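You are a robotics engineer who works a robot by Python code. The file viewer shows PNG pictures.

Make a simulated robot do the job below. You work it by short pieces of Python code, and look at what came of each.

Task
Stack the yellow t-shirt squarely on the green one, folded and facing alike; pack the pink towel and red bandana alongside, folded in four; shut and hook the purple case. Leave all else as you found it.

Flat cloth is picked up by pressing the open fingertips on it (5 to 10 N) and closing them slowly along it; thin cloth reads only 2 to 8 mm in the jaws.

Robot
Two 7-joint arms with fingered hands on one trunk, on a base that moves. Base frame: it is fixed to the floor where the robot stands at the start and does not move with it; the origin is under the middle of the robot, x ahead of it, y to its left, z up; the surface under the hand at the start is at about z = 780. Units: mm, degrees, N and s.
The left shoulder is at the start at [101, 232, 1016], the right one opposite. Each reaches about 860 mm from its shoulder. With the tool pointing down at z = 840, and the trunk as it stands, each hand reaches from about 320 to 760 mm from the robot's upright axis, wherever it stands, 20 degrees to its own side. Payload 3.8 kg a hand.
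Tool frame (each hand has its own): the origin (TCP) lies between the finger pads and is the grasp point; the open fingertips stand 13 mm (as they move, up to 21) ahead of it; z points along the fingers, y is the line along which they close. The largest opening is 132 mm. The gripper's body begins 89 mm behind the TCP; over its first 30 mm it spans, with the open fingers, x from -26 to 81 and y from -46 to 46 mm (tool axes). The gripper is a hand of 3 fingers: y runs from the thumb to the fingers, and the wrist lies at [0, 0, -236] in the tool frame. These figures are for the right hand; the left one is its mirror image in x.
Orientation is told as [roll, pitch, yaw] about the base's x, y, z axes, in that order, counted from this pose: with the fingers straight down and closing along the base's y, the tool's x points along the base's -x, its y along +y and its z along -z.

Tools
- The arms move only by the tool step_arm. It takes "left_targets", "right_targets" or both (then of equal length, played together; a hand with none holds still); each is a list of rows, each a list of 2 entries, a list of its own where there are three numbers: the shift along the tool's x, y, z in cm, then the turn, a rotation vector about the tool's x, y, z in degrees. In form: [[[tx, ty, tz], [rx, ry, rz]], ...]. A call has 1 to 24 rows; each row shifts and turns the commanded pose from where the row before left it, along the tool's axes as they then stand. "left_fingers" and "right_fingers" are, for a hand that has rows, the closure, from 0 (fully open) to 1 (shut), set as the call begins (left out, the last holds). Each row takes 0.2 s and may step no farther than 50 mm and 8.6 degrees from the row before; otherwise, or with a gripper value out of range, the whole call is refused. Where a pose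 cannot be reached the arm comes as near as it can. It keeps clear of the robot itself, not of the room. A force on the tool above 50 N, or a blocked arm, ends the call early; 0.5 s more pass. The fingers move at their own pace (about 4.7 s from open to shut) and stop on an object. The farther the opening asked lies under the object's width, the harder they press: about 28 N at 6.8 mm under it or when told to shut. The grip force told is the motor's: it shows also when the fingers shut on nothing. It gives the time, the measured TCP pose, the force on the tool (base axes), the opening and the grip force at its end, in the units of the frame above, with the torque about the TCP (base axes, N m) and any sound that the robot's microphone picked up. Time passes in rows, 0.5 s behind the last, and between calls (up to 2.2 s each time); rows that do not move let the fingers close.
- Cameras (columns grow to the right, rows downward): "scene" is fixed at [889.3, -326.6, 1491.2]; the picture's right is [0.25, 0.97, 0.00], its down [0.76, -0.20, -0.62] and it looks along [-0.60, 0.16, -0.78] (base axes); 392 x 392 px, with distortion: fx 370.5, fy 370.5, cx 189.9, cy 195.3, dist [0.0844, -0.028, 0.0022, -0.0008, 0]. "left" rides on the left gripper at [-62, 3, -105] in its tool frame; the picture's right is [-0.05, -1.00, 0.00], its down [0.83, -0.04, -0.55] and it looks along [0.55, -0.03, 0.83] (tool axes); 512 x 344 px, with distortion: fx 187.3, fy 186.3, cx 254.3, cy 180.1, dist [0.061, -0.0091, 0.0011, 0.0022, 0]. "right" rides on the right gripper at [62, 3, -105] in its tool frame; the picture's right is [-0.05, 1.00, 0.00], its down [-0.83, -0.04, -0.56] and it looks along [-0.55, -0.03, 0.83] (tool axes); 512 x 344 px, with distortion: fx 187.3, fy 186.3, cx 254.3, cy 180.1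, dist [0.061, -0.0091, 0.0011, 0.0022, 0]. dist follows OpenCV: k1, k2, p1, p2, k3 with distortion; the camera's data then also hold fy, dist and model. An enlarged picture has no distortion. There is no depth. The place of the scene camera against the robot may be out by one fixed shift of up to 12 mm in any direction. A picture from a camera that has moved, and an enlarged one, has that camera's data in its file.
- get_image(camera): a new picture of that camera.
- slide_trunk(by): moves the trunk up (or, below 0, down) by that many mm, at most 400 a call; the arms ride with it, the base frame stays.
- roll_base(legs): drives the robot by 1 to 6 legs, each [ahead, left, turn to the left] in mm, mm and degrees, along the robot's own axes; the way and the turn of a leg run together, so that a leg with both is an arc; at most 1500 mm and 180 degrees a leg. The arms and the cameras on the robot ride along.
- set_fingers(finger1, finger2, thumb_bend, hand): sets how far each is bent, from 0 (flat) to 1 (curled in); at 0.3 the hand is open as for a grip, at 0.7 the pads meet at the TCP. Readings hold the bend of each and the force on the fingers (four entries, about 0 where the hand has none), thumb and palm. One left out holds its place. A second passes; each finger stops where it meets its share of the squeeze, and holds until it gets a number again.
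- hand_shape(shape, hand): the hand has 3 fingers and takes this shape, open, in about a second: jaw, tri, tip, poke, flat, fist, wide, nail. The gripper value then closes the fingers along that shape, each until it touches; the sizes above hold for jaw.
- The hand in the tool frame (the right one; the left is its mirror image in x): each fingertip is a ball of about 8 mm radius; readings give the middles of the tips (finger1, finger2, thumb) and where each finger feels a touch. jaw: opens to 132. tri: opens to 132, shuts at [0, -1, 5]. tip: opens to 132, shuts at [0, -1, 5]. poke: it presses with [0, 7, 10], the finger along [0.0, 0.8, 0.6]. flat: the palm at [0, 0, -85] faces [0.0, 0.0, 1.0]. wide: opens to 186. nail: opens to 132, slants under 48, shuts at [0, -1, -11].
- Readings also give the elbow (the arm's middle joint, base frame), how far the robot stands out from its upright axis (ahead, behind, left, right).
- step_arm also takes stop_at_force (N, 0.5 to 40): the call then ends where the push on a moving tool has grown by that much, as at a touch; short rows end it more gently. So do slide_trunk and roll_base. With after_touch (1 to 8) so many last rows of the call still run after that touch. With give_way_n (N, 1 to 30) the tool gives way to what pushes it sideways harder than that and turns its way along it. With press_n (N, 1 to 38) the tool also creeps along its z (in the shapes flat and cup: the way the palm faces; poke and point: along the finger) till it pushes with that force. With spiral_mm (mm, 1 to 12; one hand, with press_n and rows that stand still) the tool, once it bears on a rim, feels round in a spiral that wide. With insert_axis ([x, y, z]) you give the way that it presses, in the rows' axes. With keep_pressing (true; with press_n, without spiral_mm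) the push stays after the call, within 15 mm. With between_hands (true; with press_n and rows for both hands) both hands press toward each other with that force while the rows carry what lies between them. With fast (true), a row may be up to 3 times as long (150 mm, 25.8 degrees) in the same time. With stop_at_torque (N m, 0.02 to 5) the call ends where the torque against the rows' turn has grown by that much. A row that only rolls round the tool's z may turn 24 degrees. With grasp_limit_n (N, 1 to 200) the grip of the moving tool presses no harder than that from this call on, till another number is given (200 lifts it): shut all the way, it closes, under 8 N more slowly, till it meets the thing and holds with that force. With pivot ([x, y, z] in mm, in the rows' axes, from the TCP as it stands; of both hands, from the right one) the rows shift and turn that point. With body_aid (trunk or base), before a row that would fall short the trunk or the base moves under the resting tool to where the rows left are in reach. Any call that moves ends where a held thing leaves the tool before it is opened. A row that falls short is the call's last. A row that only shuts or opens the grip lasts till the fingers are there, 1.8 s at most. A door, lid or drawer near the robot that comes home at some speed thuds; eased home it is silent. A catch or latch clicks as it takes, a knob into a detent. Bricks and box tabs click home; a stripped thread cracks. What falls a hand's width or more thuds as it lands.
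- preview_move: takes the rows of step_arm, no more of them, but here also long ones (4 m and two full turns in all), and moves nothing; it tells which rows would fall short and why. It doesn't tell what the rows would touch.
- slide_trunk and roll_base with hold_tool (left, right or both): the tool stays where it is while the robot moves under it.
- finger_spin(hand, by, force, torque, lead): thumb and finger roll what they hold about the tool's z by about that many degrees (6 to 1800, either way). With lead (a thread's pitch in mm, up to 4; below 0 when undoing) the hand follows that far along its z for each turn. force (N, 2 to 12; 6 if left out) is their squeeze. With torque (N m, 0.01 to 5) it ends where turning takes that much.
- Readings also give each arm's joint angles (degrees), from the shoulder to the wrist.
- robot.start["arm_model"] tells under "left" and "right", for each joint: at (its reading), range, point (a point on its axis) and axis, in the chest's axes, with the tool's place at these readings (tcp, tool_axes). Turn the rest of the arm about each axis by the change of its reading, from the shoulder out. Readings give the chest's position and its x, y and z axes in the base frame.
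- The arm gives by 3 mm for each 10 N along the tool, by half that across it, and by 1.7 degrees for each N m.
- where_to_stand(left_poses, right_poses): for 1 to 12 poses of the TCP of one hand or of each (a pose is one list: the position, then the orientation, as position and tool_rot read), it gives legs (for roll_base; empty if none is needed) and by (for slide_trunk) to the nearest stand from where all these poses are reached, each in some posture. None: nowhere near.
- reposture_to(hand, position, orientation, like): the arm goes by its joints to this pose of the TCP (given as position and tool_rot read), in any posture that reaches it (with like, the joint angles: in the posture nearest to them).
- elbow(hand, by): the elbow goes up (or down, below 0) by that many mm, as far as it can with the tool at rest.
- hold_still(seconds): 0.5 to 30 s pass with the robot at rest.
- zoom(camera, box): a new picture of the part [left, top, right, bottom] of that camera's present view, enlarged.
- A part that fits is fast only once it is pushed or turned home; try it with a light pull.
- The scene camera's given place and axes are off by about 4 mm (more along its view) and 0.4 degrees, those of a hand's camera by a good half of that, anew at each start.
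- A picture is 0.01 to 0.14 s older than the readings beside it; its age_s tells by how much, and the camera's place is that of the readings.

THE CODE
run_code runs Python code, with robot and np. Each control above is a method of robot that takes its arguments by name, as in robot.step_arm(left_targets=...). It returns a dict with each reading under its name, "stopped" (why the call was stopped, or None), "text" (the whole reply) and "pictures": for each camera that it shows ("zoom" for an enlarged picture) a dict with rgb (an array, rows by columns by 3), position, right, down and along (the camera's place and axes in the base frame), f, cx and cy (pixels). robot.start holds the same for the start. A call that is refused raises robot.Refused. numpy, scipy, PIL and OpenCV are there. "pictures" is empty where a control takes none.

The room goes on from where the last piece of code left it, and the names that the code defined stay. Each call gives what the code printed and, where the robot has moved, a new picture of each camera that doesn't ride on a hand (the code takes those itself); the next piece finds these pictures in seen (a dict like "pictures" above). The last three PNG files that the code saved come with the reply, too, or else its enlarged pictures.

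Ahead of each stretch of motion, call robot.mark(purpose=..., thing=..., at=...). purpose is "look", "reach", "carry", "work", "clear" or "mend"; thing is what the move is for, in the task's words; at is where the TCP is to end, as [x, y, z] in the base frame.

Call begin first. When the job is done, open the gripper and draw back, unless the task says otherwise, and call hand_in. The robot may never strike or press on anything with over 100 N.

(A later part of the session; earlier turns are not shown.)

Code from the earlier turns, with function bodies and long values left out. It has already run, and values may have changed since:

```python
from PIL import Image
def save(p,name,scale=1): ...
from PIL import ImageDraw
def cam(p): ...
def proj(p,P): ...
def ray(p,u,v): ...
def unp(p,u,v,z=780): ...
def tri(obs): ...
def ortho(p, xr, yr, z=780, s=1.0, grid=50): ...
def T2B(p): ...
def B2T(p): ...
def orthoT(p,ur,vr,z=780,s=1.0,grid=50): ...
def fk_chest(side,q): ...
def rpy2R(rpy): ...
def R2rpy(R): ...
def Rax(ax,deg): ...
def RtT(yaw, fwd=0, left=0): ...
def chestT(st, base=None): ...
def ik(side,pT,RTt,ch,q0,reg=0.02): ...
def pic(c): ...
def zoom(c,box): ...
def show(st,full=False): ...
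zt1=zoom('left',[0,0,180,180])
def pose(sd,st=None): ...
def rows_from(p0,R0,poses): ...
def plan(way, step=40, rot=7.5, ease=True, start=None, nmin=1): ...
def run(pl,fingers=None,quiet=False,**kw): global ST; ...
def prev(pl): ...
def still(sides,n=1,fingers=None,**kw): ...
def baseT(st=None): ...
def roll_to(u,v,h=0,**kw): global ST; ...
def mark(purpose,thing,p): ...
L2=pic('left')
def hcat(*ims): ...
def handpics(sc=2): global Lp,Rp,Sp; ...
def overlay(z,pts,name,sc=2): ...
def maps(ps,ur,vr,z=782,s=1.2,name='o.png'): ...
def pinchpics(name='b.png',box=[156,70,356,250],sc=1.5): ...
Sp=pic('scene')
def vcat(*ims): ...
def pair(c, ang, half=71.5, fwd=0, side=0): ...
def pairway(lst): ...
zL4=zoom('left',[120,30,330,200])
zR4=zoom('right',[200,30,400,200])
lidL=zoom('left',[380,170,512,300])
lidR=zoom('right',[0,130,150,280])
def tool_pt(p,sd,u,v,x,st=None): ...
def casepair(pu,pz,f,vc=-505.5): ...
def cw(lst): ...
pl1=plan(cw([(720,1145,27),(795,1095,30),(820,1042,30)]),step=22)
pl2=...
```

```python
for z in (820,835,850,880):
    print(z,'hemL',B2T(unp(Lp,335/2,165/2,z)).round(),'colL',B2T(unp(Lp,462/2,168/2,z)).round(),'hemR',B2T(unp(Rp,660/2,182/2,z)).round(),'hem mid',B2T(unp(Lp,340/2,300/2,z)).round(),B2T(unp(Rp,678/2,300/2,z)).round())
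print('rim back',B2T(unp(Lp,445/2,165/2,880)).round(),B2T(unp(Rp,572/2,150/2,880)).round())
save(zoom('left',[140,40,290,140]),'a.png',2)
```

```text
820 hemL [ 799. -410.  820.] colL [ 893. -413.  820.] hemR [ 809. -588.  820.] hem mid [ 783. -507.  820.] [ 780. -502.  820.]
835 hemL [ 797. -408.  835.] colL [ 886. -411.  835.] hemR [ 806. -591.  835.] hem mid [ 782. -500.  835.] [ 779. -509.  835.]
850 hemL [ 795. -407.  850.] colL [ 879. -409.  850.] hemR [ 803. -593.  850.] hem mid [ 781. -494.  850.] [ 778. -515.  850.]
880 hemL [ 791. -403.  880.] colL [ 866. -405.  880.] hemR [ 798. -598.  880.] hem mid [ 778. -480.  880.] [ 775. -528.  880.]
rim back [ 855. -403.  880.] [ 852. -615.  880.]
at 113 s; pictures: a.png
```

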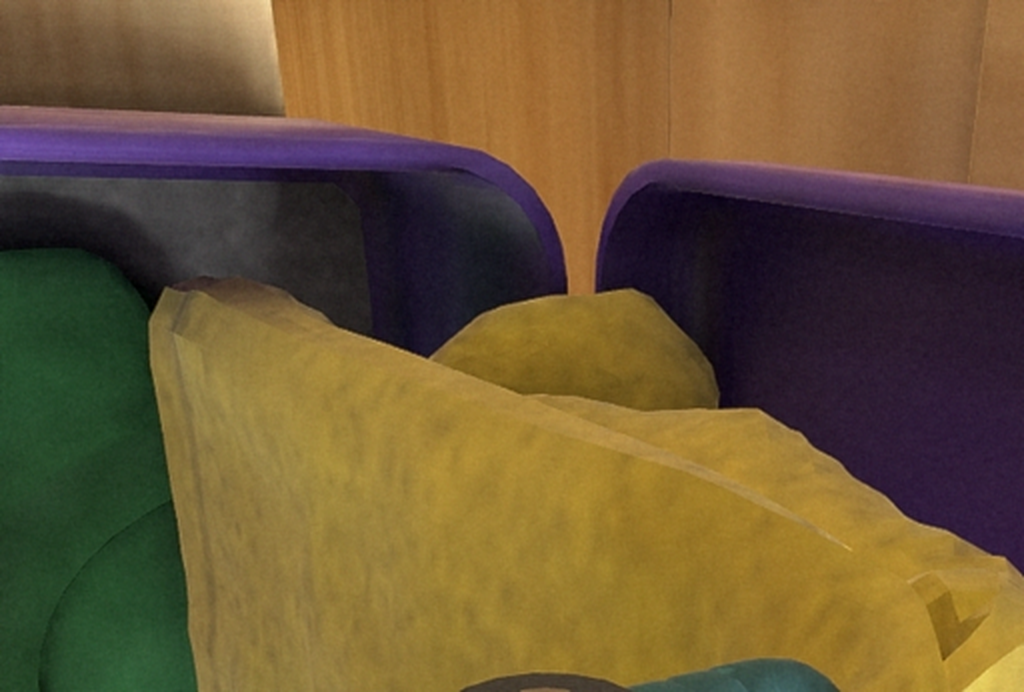

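```python
pl2=plan(cw([(818,1012,30),(778,998,25),(720,972,15),(660,925,0),(622,880,-12)]),step=18,rot=5)
run(pl2)
handpics();save(Sp,'s.png',2.5)
```

```text
["left joints allow a turn about the tool's z of: [220.0, -140.0]", "right joints allow a turn about the tool's z of: [320.0, -40.0]"]
t 117.2 stopped None
left T [ 615.9 -434.8  886.3] rpyT [11.7 -0.  90.1] F [0.3, -2.8, -0.9] w 6.2 g 27.6 q [122, 38, -98, 66, -61, 85, 49]
right T [ 612.3 -576.6  885.5] rpyT [11.6 -0.1 90.2] F [-0.8, 2.3, -0.1] w 7.6 g 28.0 q [108, 39, -73, 68, 99, -98, -127]
base T [  55.9 -495.5] -0.5 chest [  91.2 -497.  1104.1] bow 23.4 [-402.0, 80.0]
 err left [ 0.8 -0.8  0.3] 0.3
 err right [ 1.2  0.4 -0.5] 0.5
at 117 s; pictures: scene, l.png, r.png, s.png
```

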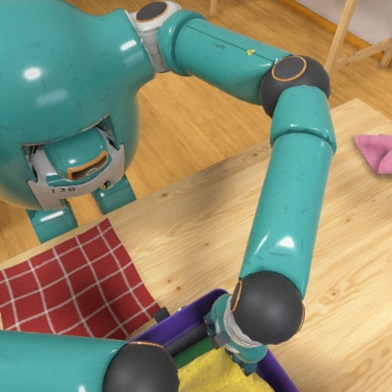

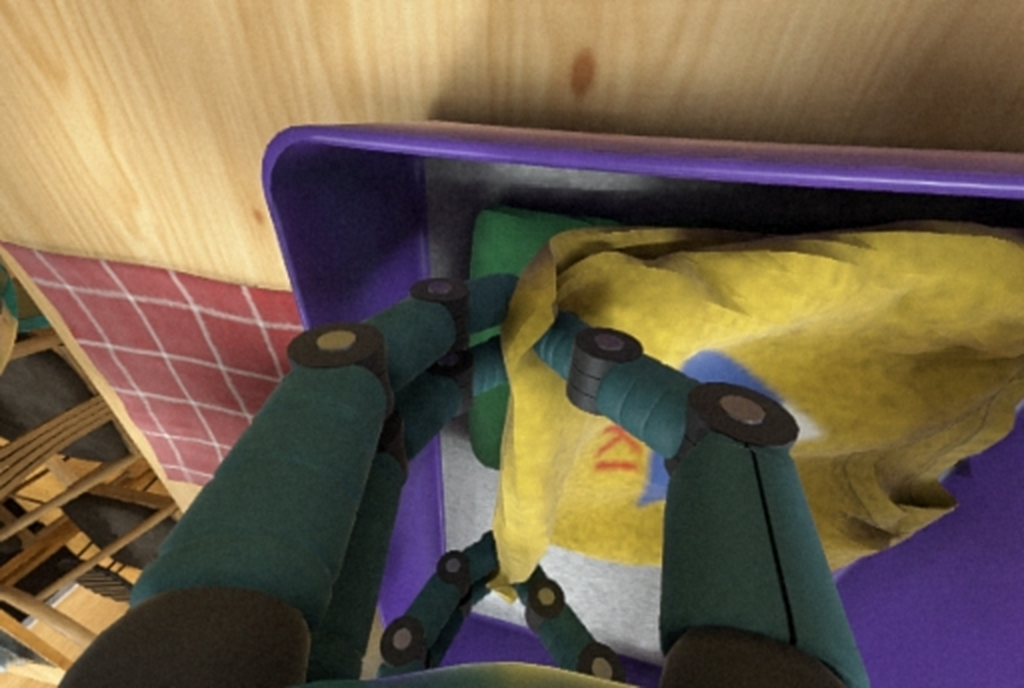

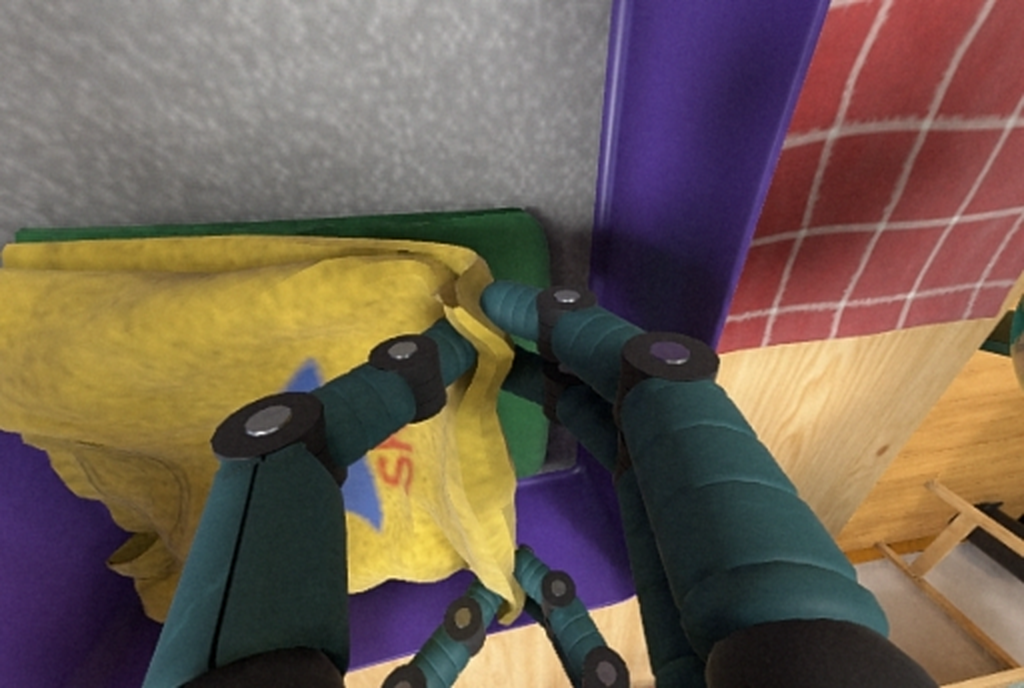

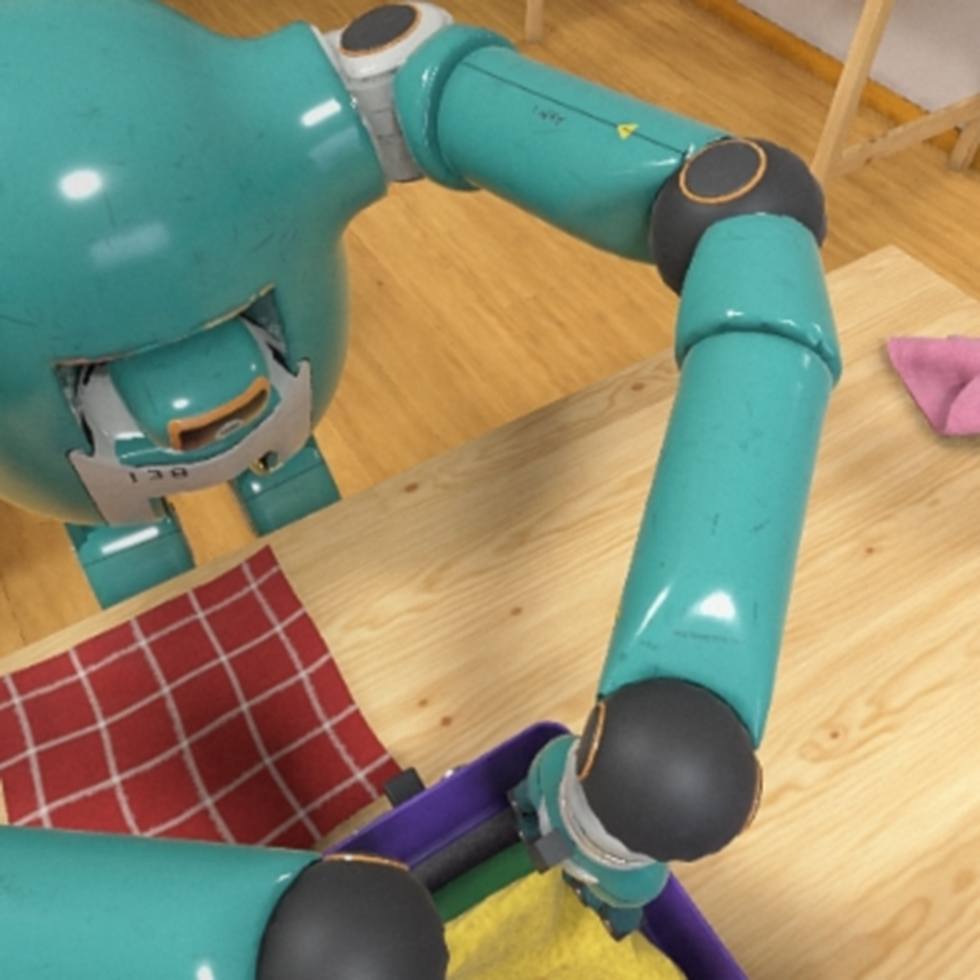

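```python
hcat(orthoT(Lp,(520,880),(-660,-350),z=808,s=2),orthoT(Rp,(520,880),(-660,-350),z=808,s=2)).save('o.png')
print('wall',B2T(unp(Lp,272/2,180/2,880)).round(),B2T(unp(Lp,303/2,300/2,880)).round(),B2T(unp(Rp,820/2,0/2,880)).round(),B2T(unp(Rp,718/2,340/2,880)).round())
```

```text
wall [ 540. -396.  880.] [ 538. -435.  880.] [ 533. -654.  880.] [ 530. -561.  880.]
at 117 s; pictures: o.png
```

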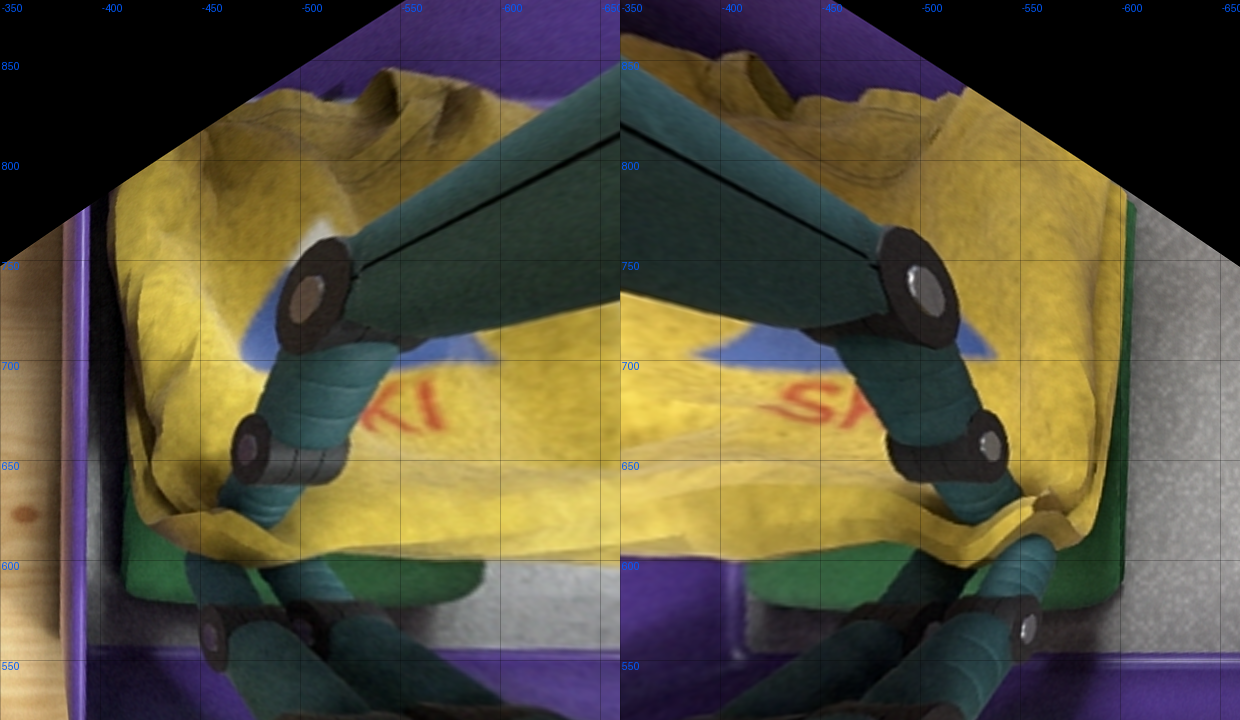

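```python
pl2=plan(cw([(603,856,-17),(587,826,-20)]),step=12,rot=4)
run(pl2,stop_at_force=8)
handpics()
hcat(orthoT(Lp,(520,880),(-660,-350),z=812,s=2),orthoT(Rp,(520,880),(-660,-350),z=812,s=2)).save('o.png')
```

```text
["left joints allow a turn about the tool's z of: [220.0, -140.0]", "right joints allow a turn about the tool's z of: [320.0, -40.0]"]
t 122.7 stopped None
left T [ 580.4 -434.9  833.4] rpyT [20.1  0.5 89.8] F [0.9, -2.6, -0.5] w 5.9 g 28.6 q [116, 36, -99, 66, -58, 85, 47]
right T [ 577.3 -577.2  833.3] rpyT [20.2  0.2 90.1] F [-0.2, 3.1, 1.1] w 7.6 g 27.9 q [104, 37, -75, 68, 103, -98, -128]
base T [  55.9 -495.5] -0.5 chest [  91.4 -496.7 1103.1] bow 23.5 [-402.0, 80.0]
 err left [-0.6 -0.9  0.2] 0.5
 err right [ 0.3 -0.2  0.1] 0.3
at 123 s; pictures: scene, l.png, r.png, o.png
```

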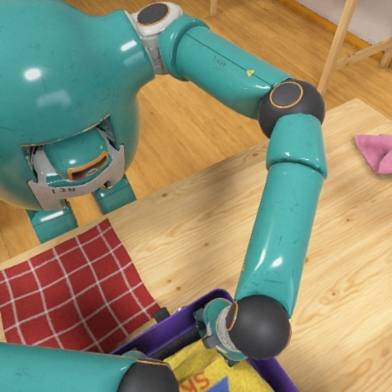

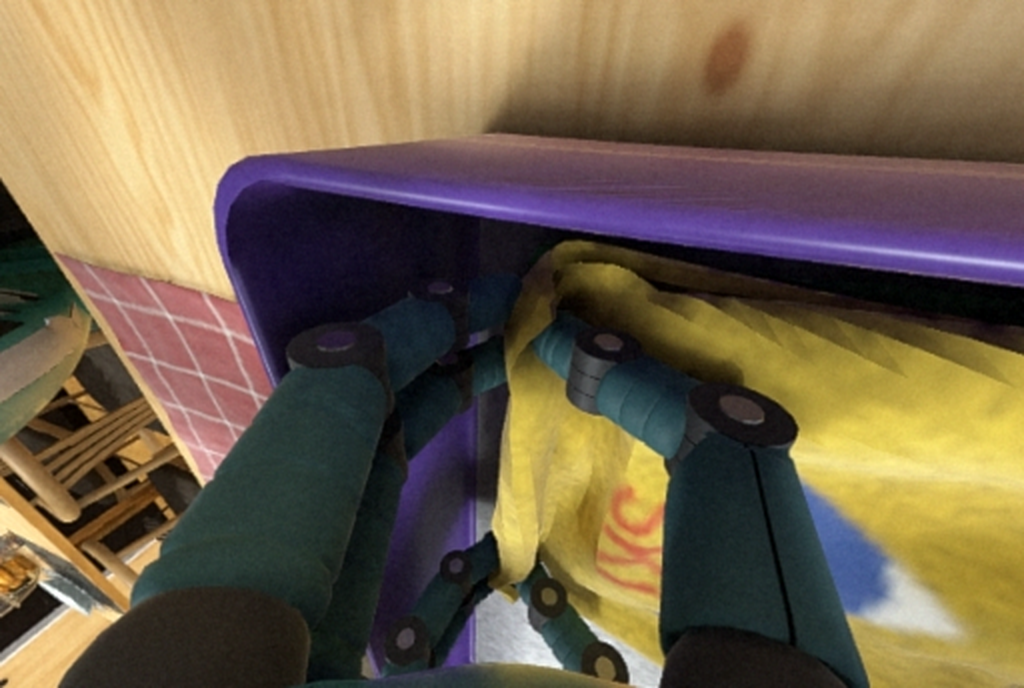

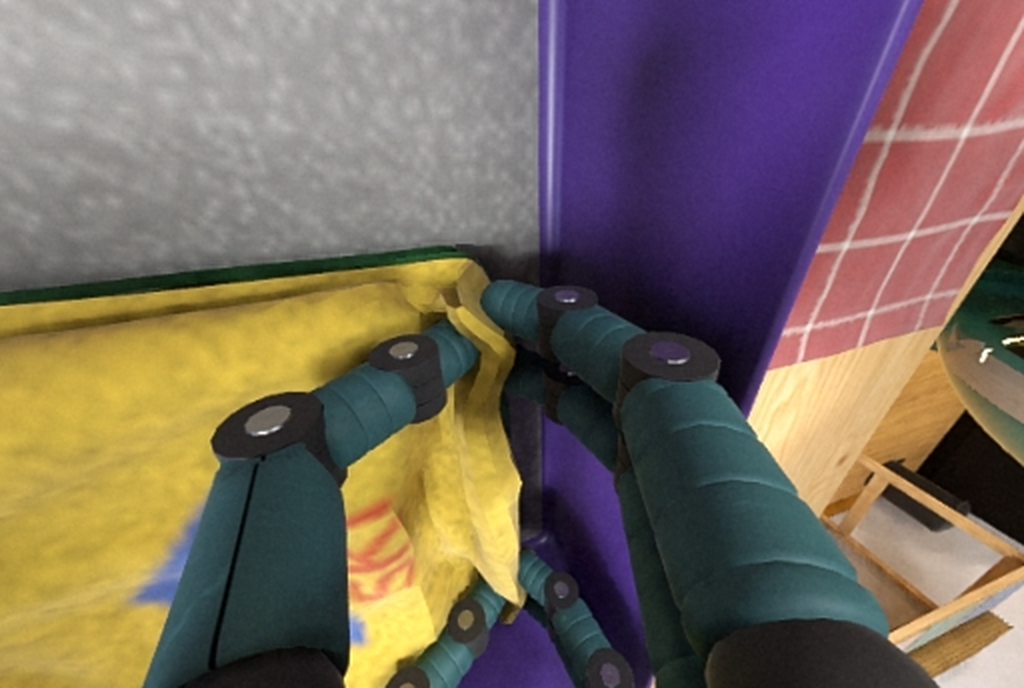

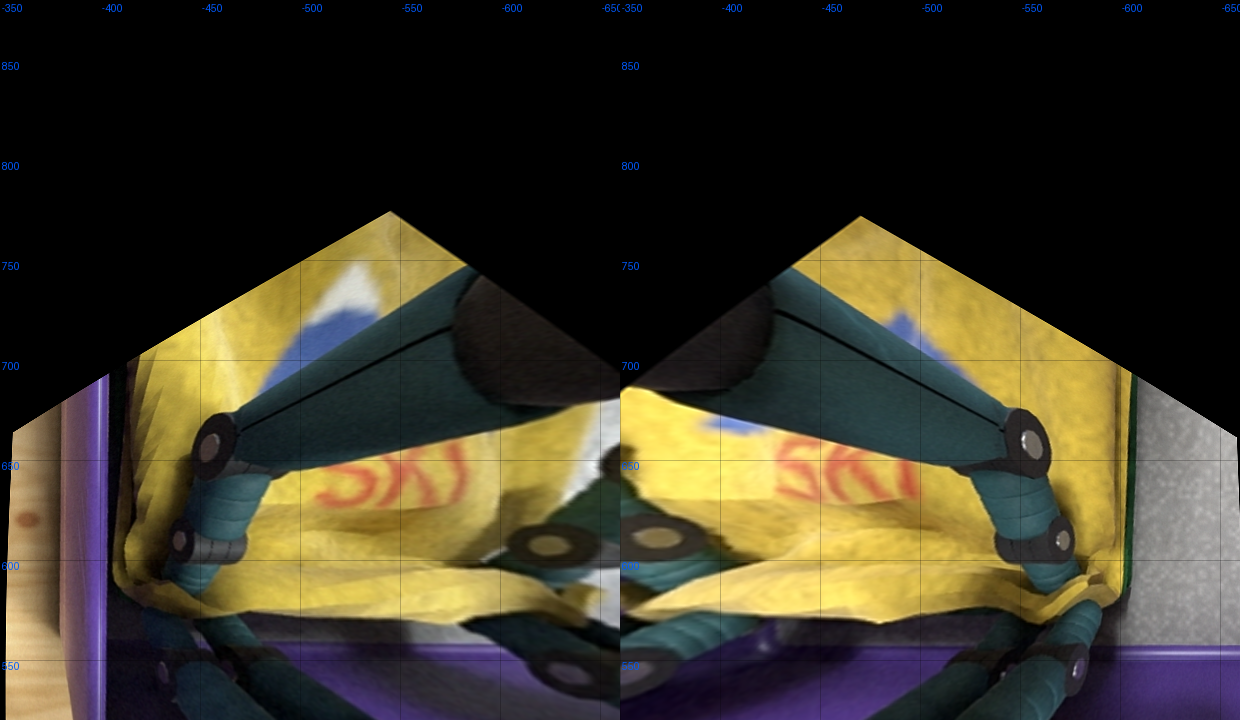

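```python
mark('clear','yellow t-shirt',[610,-577,960])
pL,RL=pose('left');pR,RR_=pose('right')
pl={'left':[(pL+np.array([0.5,0,0.8])*i,RL) for i in range(1,6)],'right':[(pR+np.array([0.3,0,0.8])*i,RR_) for i in range(1,6)]}
pl3=plan({'left':[([590,-434,870],RtT(90,-18)),([610,-432,960],RtT(90,0))],'right':[([586,-577,870],RtT(90,-18)),([606,-579,960],RtT(90,0))]},step=22,start={sd:pl[sd][-1] for sd in pl})
run({sd:pl[sd]+pl3[sd] for sd in pl},{'left':0.82,'right':0.82})
handpics()
hcat(orthoT(Lp,(520,880),(-660,-350),z=815,s=2),orthoT(Rp,(520,880),(-660,-350),z=815,s=2)).save('o.png')
```

```text
["left joints allow a turn about the tool's z of: [230.0, -140.0]", "right joints allow a turn about the tool's z of: [290.0, -50.0]"]
t 126.6 stopped None
left T [ 610.3 -431.9  959.5] rpyT [ 0.2 -0.4 90. ] F [-0.1, 0.1, -0.5] w 23.2 g 0.0 q [132, 47, -99, 82, -65, 80, 58]
right T [ 605.3 -580.5  960.2] rpyT [-0.3  0.  89.7] F [0.2, -0.2, 0.0] w 23.5 g 0.1 q [115, 48, -70, 85, 97, -97, -117]
base T [  55.9 -495.5] -0.5 chest [  92.  -496.8 1101.3] bow 23.8 [-402.0, 80.0]
 err left [ 0.3  0.1 -0.5] 0.4
 err right [-0.7 -1.5  0.2] 0.4
at 127 s; pictures: scene, l.png, r.png, o.png
```

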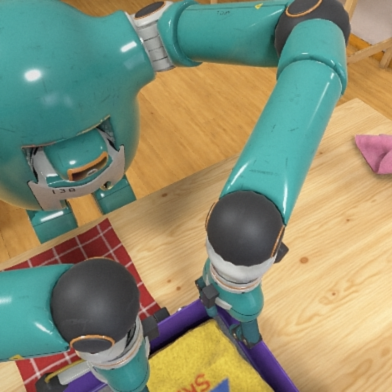

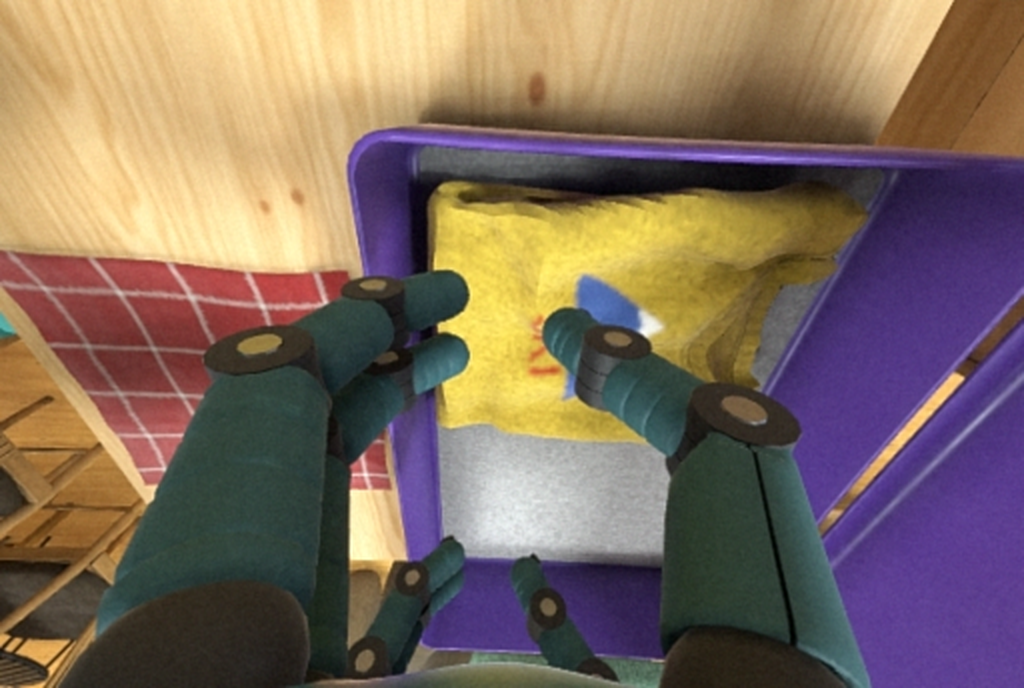

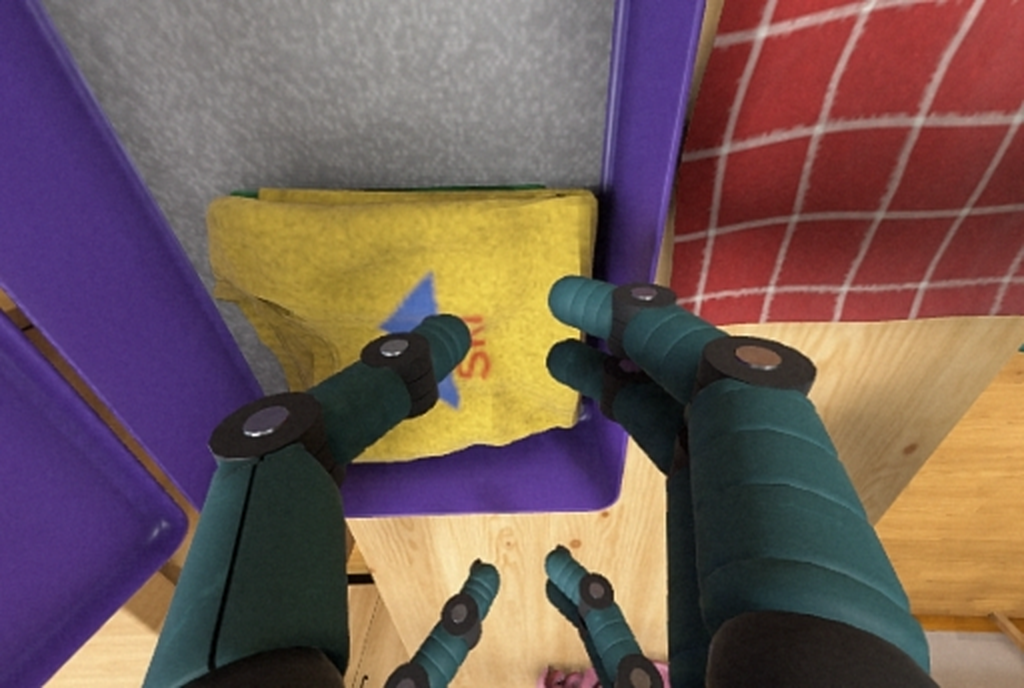

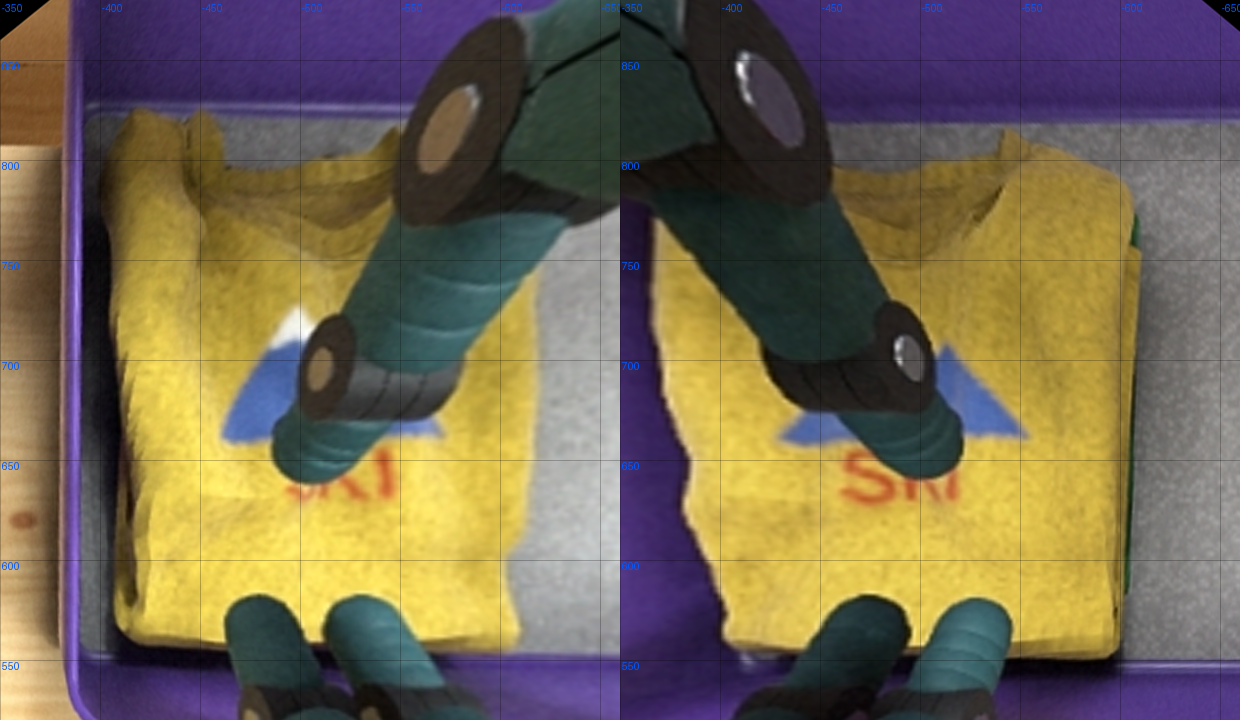

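```python
mark('reach','pink towel',[610,113,960])
roll_to(58,50,0)
handpics();save(Sp,'s.png',2.5)
```

```text
t 131.9 stopped None
left T [608.1 119.9 959.5] rpyT [ 0.2 -0.5 90.8] F [-0.3, -0.4, -0.3] w 23.2 g 0.0 q [132, 47, -99, 82, -65, 81, 58]
right T [605.6 -29.2 960.2] rpyT [-0.2  0.  90.4] F [0.2, -0.1, 0.1] w 23.5 g 0.0 q [115, 48, -70, 85, 97, -97, -117]
base T [57.6 46.7] 0.5 chest [  91.3   47.5 1101.5] bow 23.7 [-401.0, 81.0]
at 132 s; pictures: scene, l.png, r.png, s.png
```

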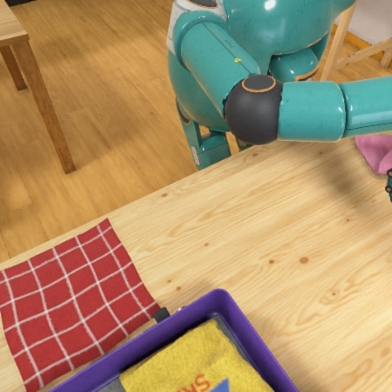

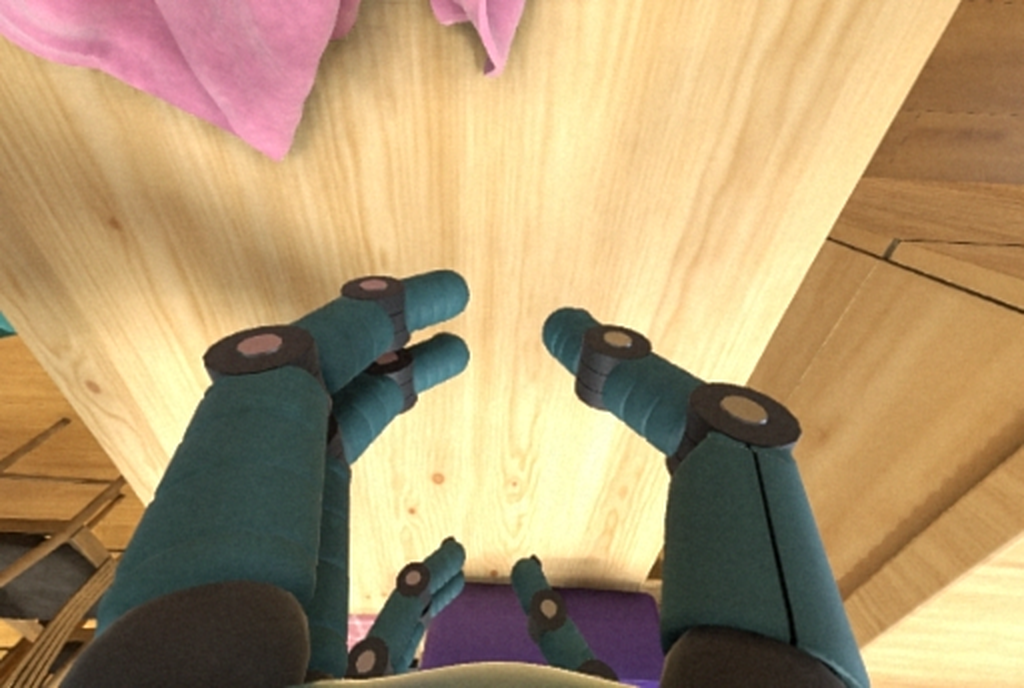

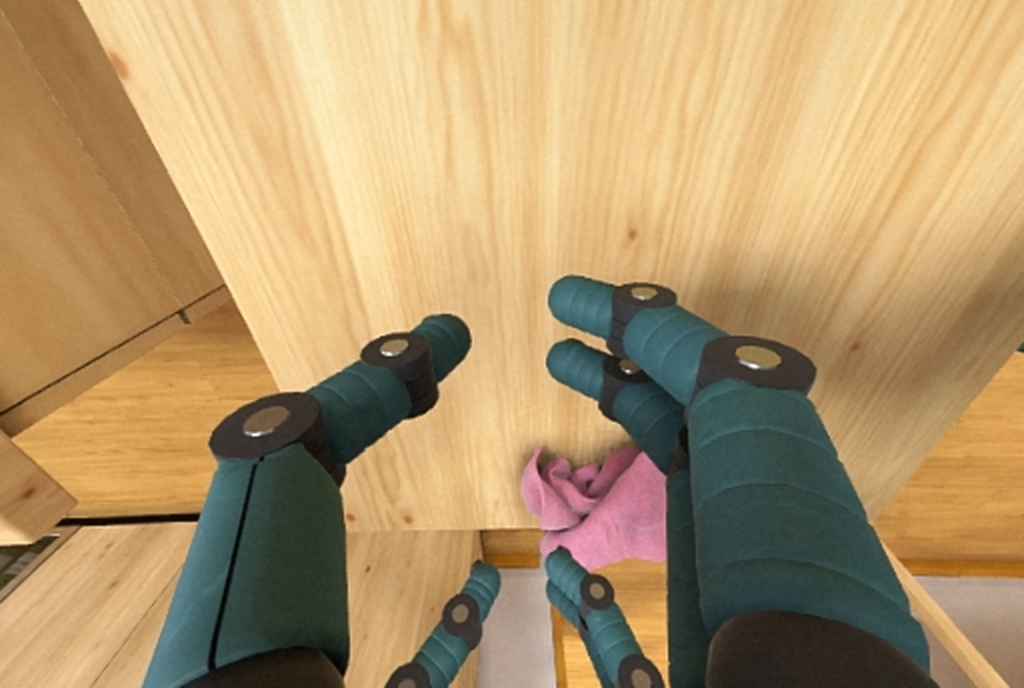

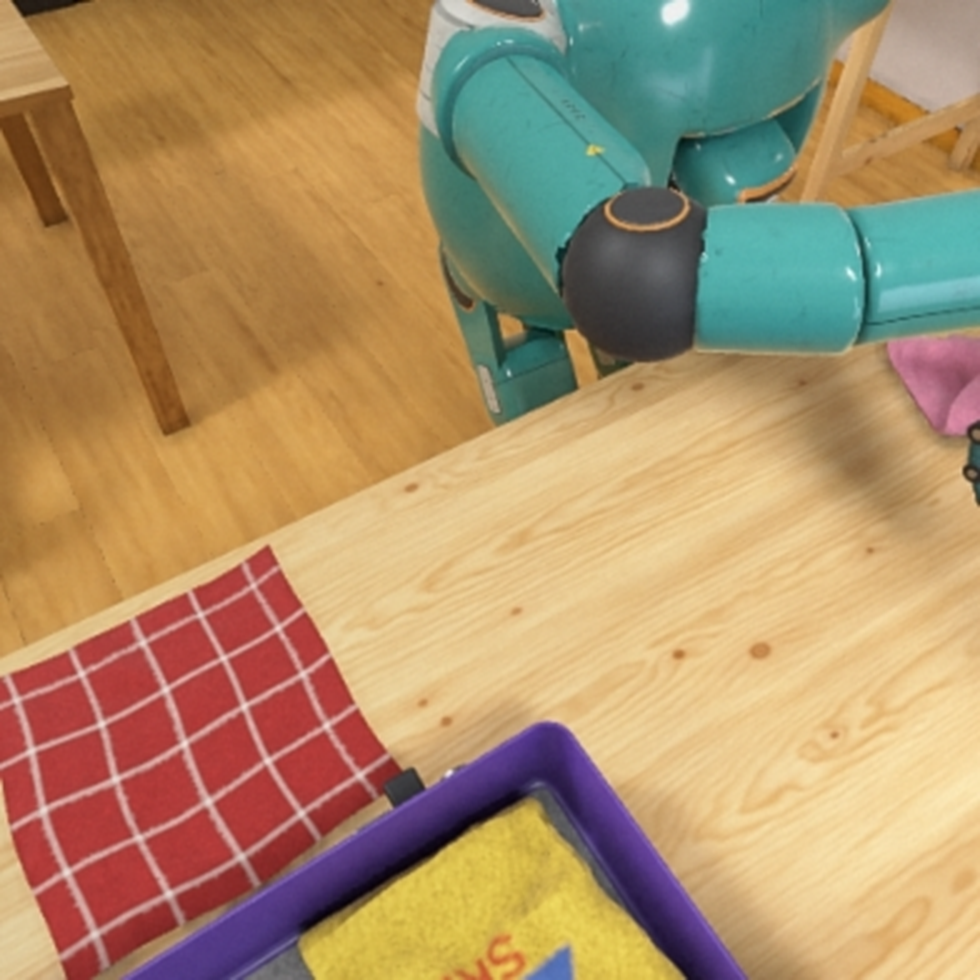

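```python
zRt=zoom('right',[240,205,350,295]);save(zRt,'c.png',2)
mark('reach','pink towel',[490,262,960])
run(plan({'left':[([500,262,960],RtT(90))]},step=35))
Lp=pic('left');zT1=zoom('left',[100,0,410,180]);save(zT1,'a.png',3)
orthoT(Lp,(300,680),(100,420),z=795,s=2.5).save('o.png')
```

```text
["left joints allow a turn about the tool's z of: [230.0, -110.0]"]
t 133.6 stopped None
left T [500.  262.5 960. ] rpyT [-0.1  0.1 89.8] F [0.0, -0.2, -0.4] w 23.2 g 0.1 q [135, 79, -101, 117, -70, 79, 60]
right T [605.4 -28.6 960.1] rpyT [-0.2  0.  90.4] F [0.0, 0.0, 0.0] w 23.5 g 0.1 q [115, 48, -70, 85, 97, -97, -117]
base T [57.5 46.9] 0.5 chest [  91.5   48.5 1101.4] bow 23.7 [-401.0, 81.0]
 err left [-0.   0.5  0. ] 0.2
at 134 s; pictures: scene, c.png, a.png, o.png
```

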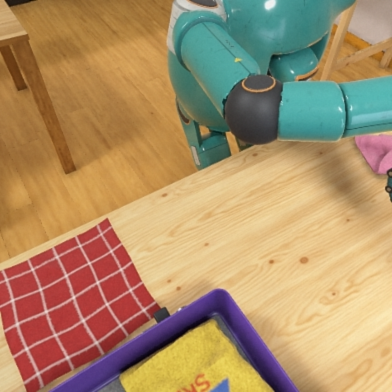

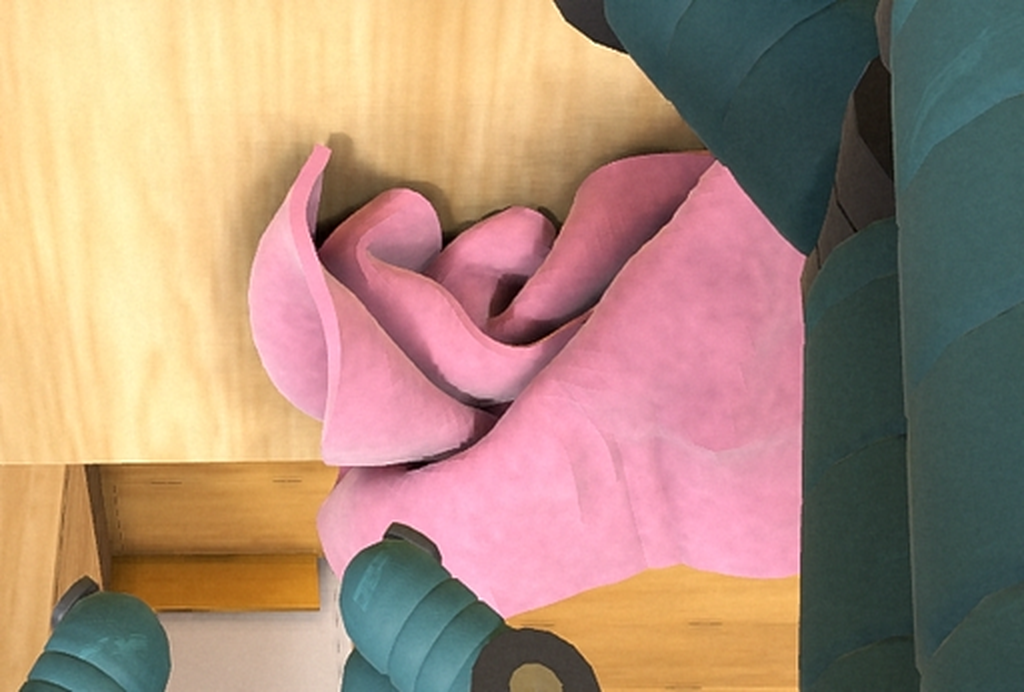

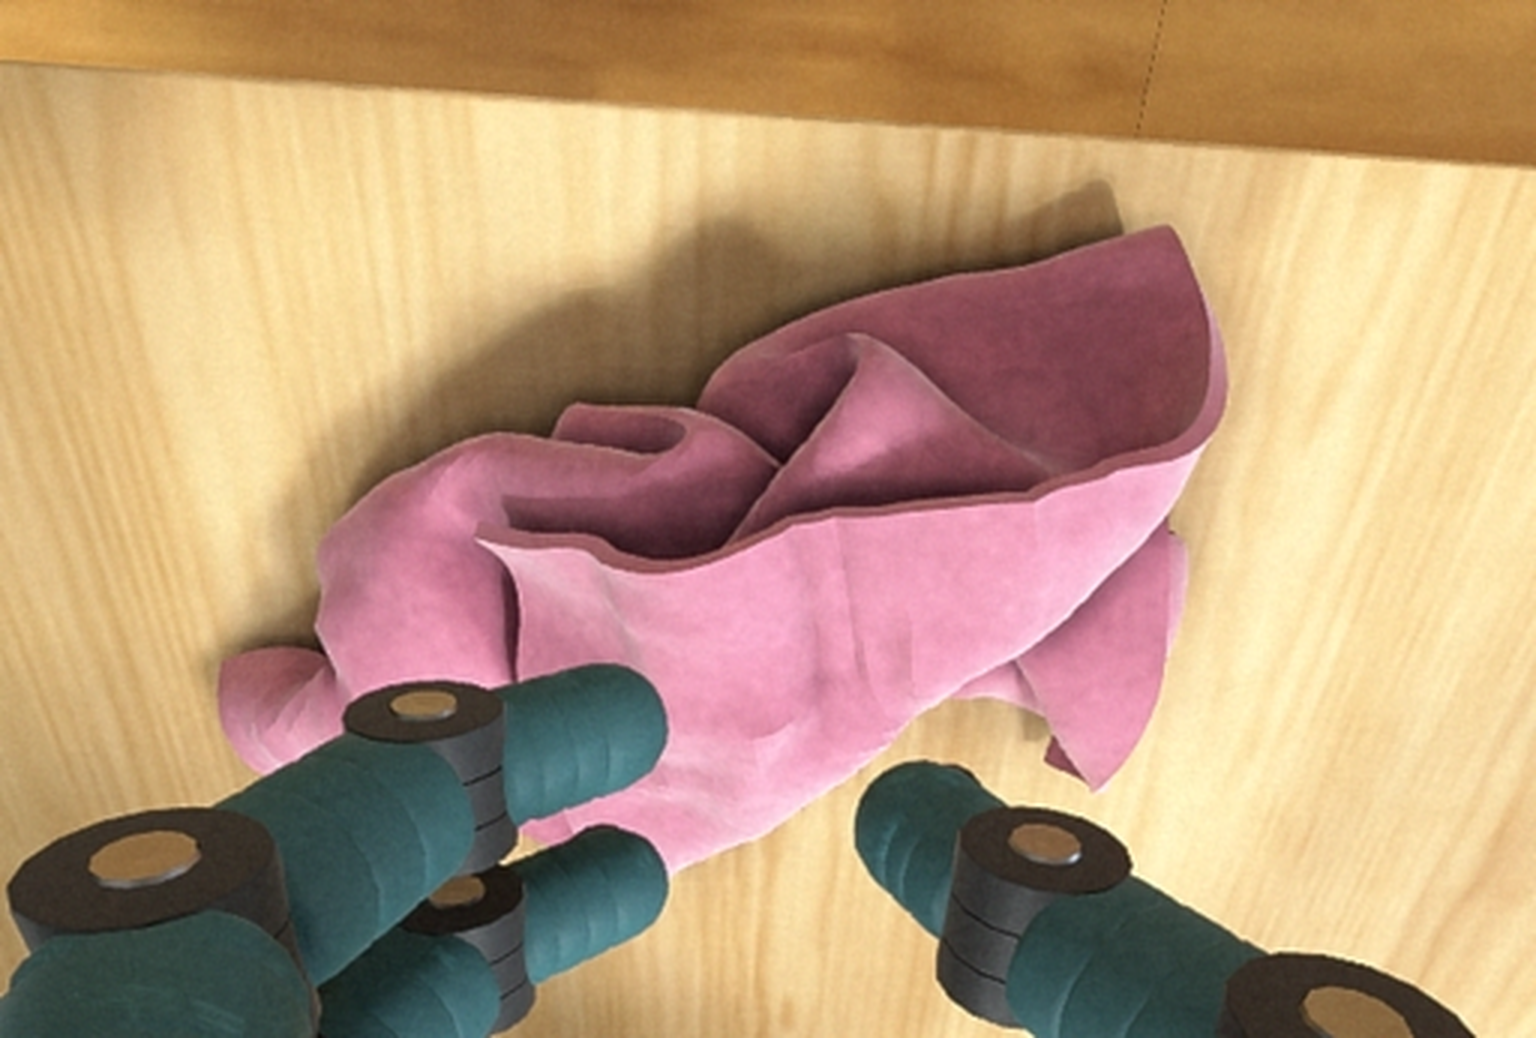

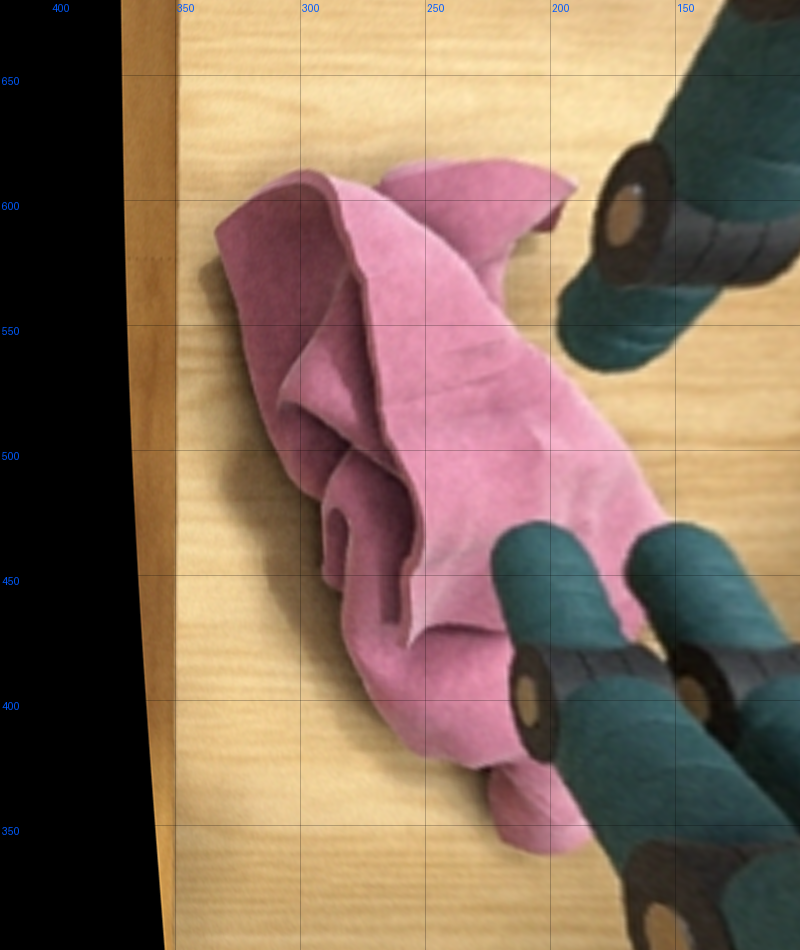

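```python
zT2=zoom('left',[270,20,380,100]);save(zT2,'a.png',2)
zT3=zoom('left',[130,60,260,150]);save(zT3,'b.png',2)
zR5=zoom('right',[245,205,345,295]);save(zR5,'c.png',2)
```

```text
at 134 s; pictures: a.png, b.png, c.png
```

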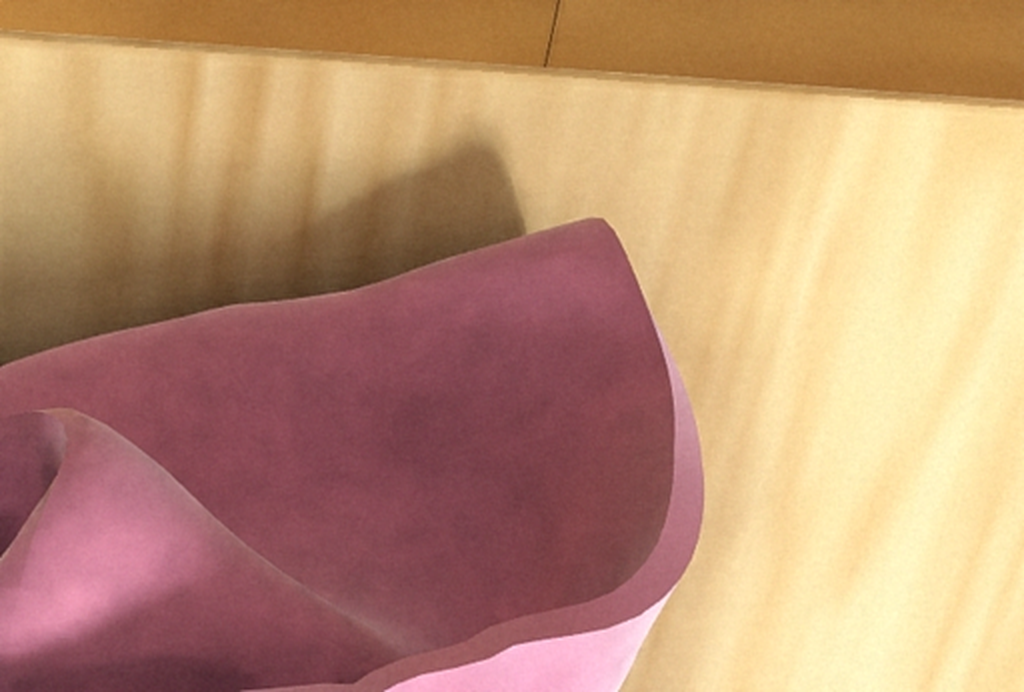

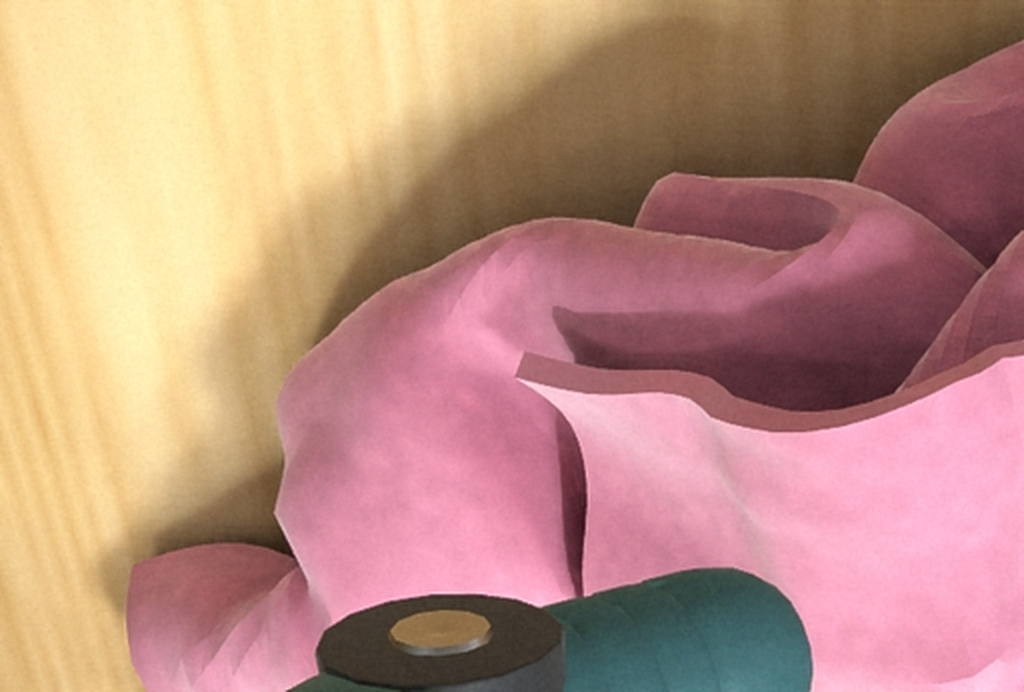

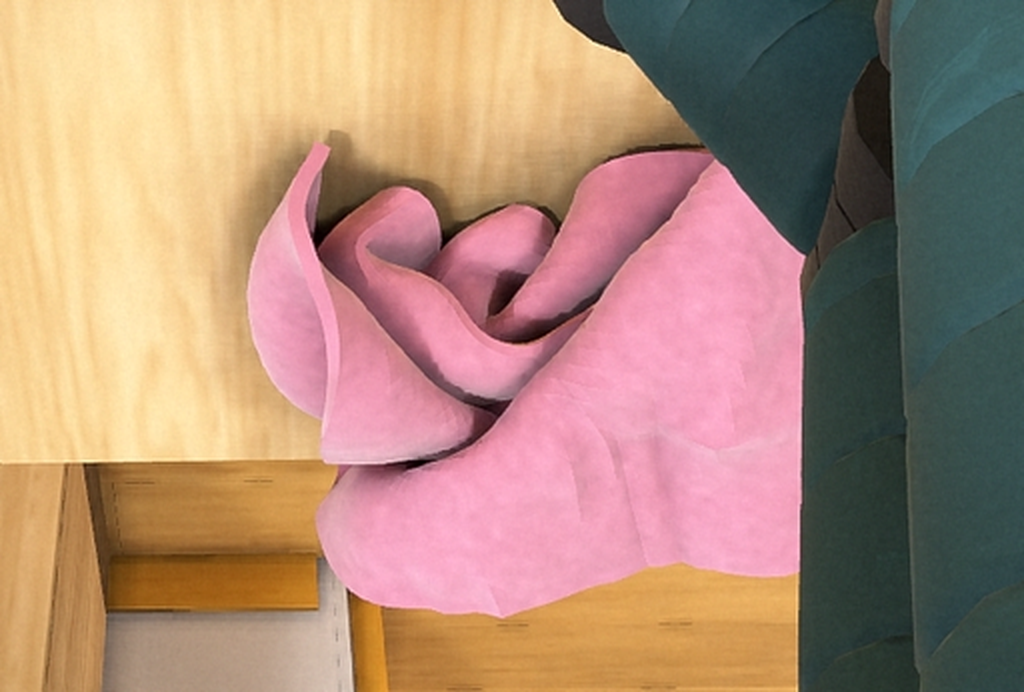

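```python
def crop(p,box,sc): 
    return Image.fromarray(p['rgb']).crop(box).resize(((box[2]-box[0])*sc,(box[3]-box[1])*sc),Image.BICUBIC)
def epi(p1,u,v,p2,img,sc,off=(0,0),zs=range(780,880,10),col='blue'):
    d=ImageDraw.Draw(img)
    for z in zs:
        q=(proj(p2,unp(p1,u,v,z))+0.5-np.array(off))*sc
        d.ellipse([q[0]-2,q[1]-2,q[0]+2,q[1]+2],fill=col);d.text((q[0]+3,q[1]-3),str(z),fill=col)
im=crop(L2,(0,0,180,170),6)
epi(zT3,520/2,365/2,L2,im,6);epi(zT2,600/2,218/2,L2,im,6,col='red');epi(zT3,130/2,570/2,L2,im,6,col='green');im.save('a.png')
im=crop(zt1,(0,0,400,346),3)
epi(zT3,520/2,365/2,zt1,im,3);epi(zT2,600/2,218/2,zt1,im,3,col='red');epi(zT3,130/2,570/2,zt1,im,3,col='green');epi(zT1,1050/3,762/3,zt1,im,3,col='black');im.save('b.png')
```

```text
at 134 s; pictures: a.png, b.png
```

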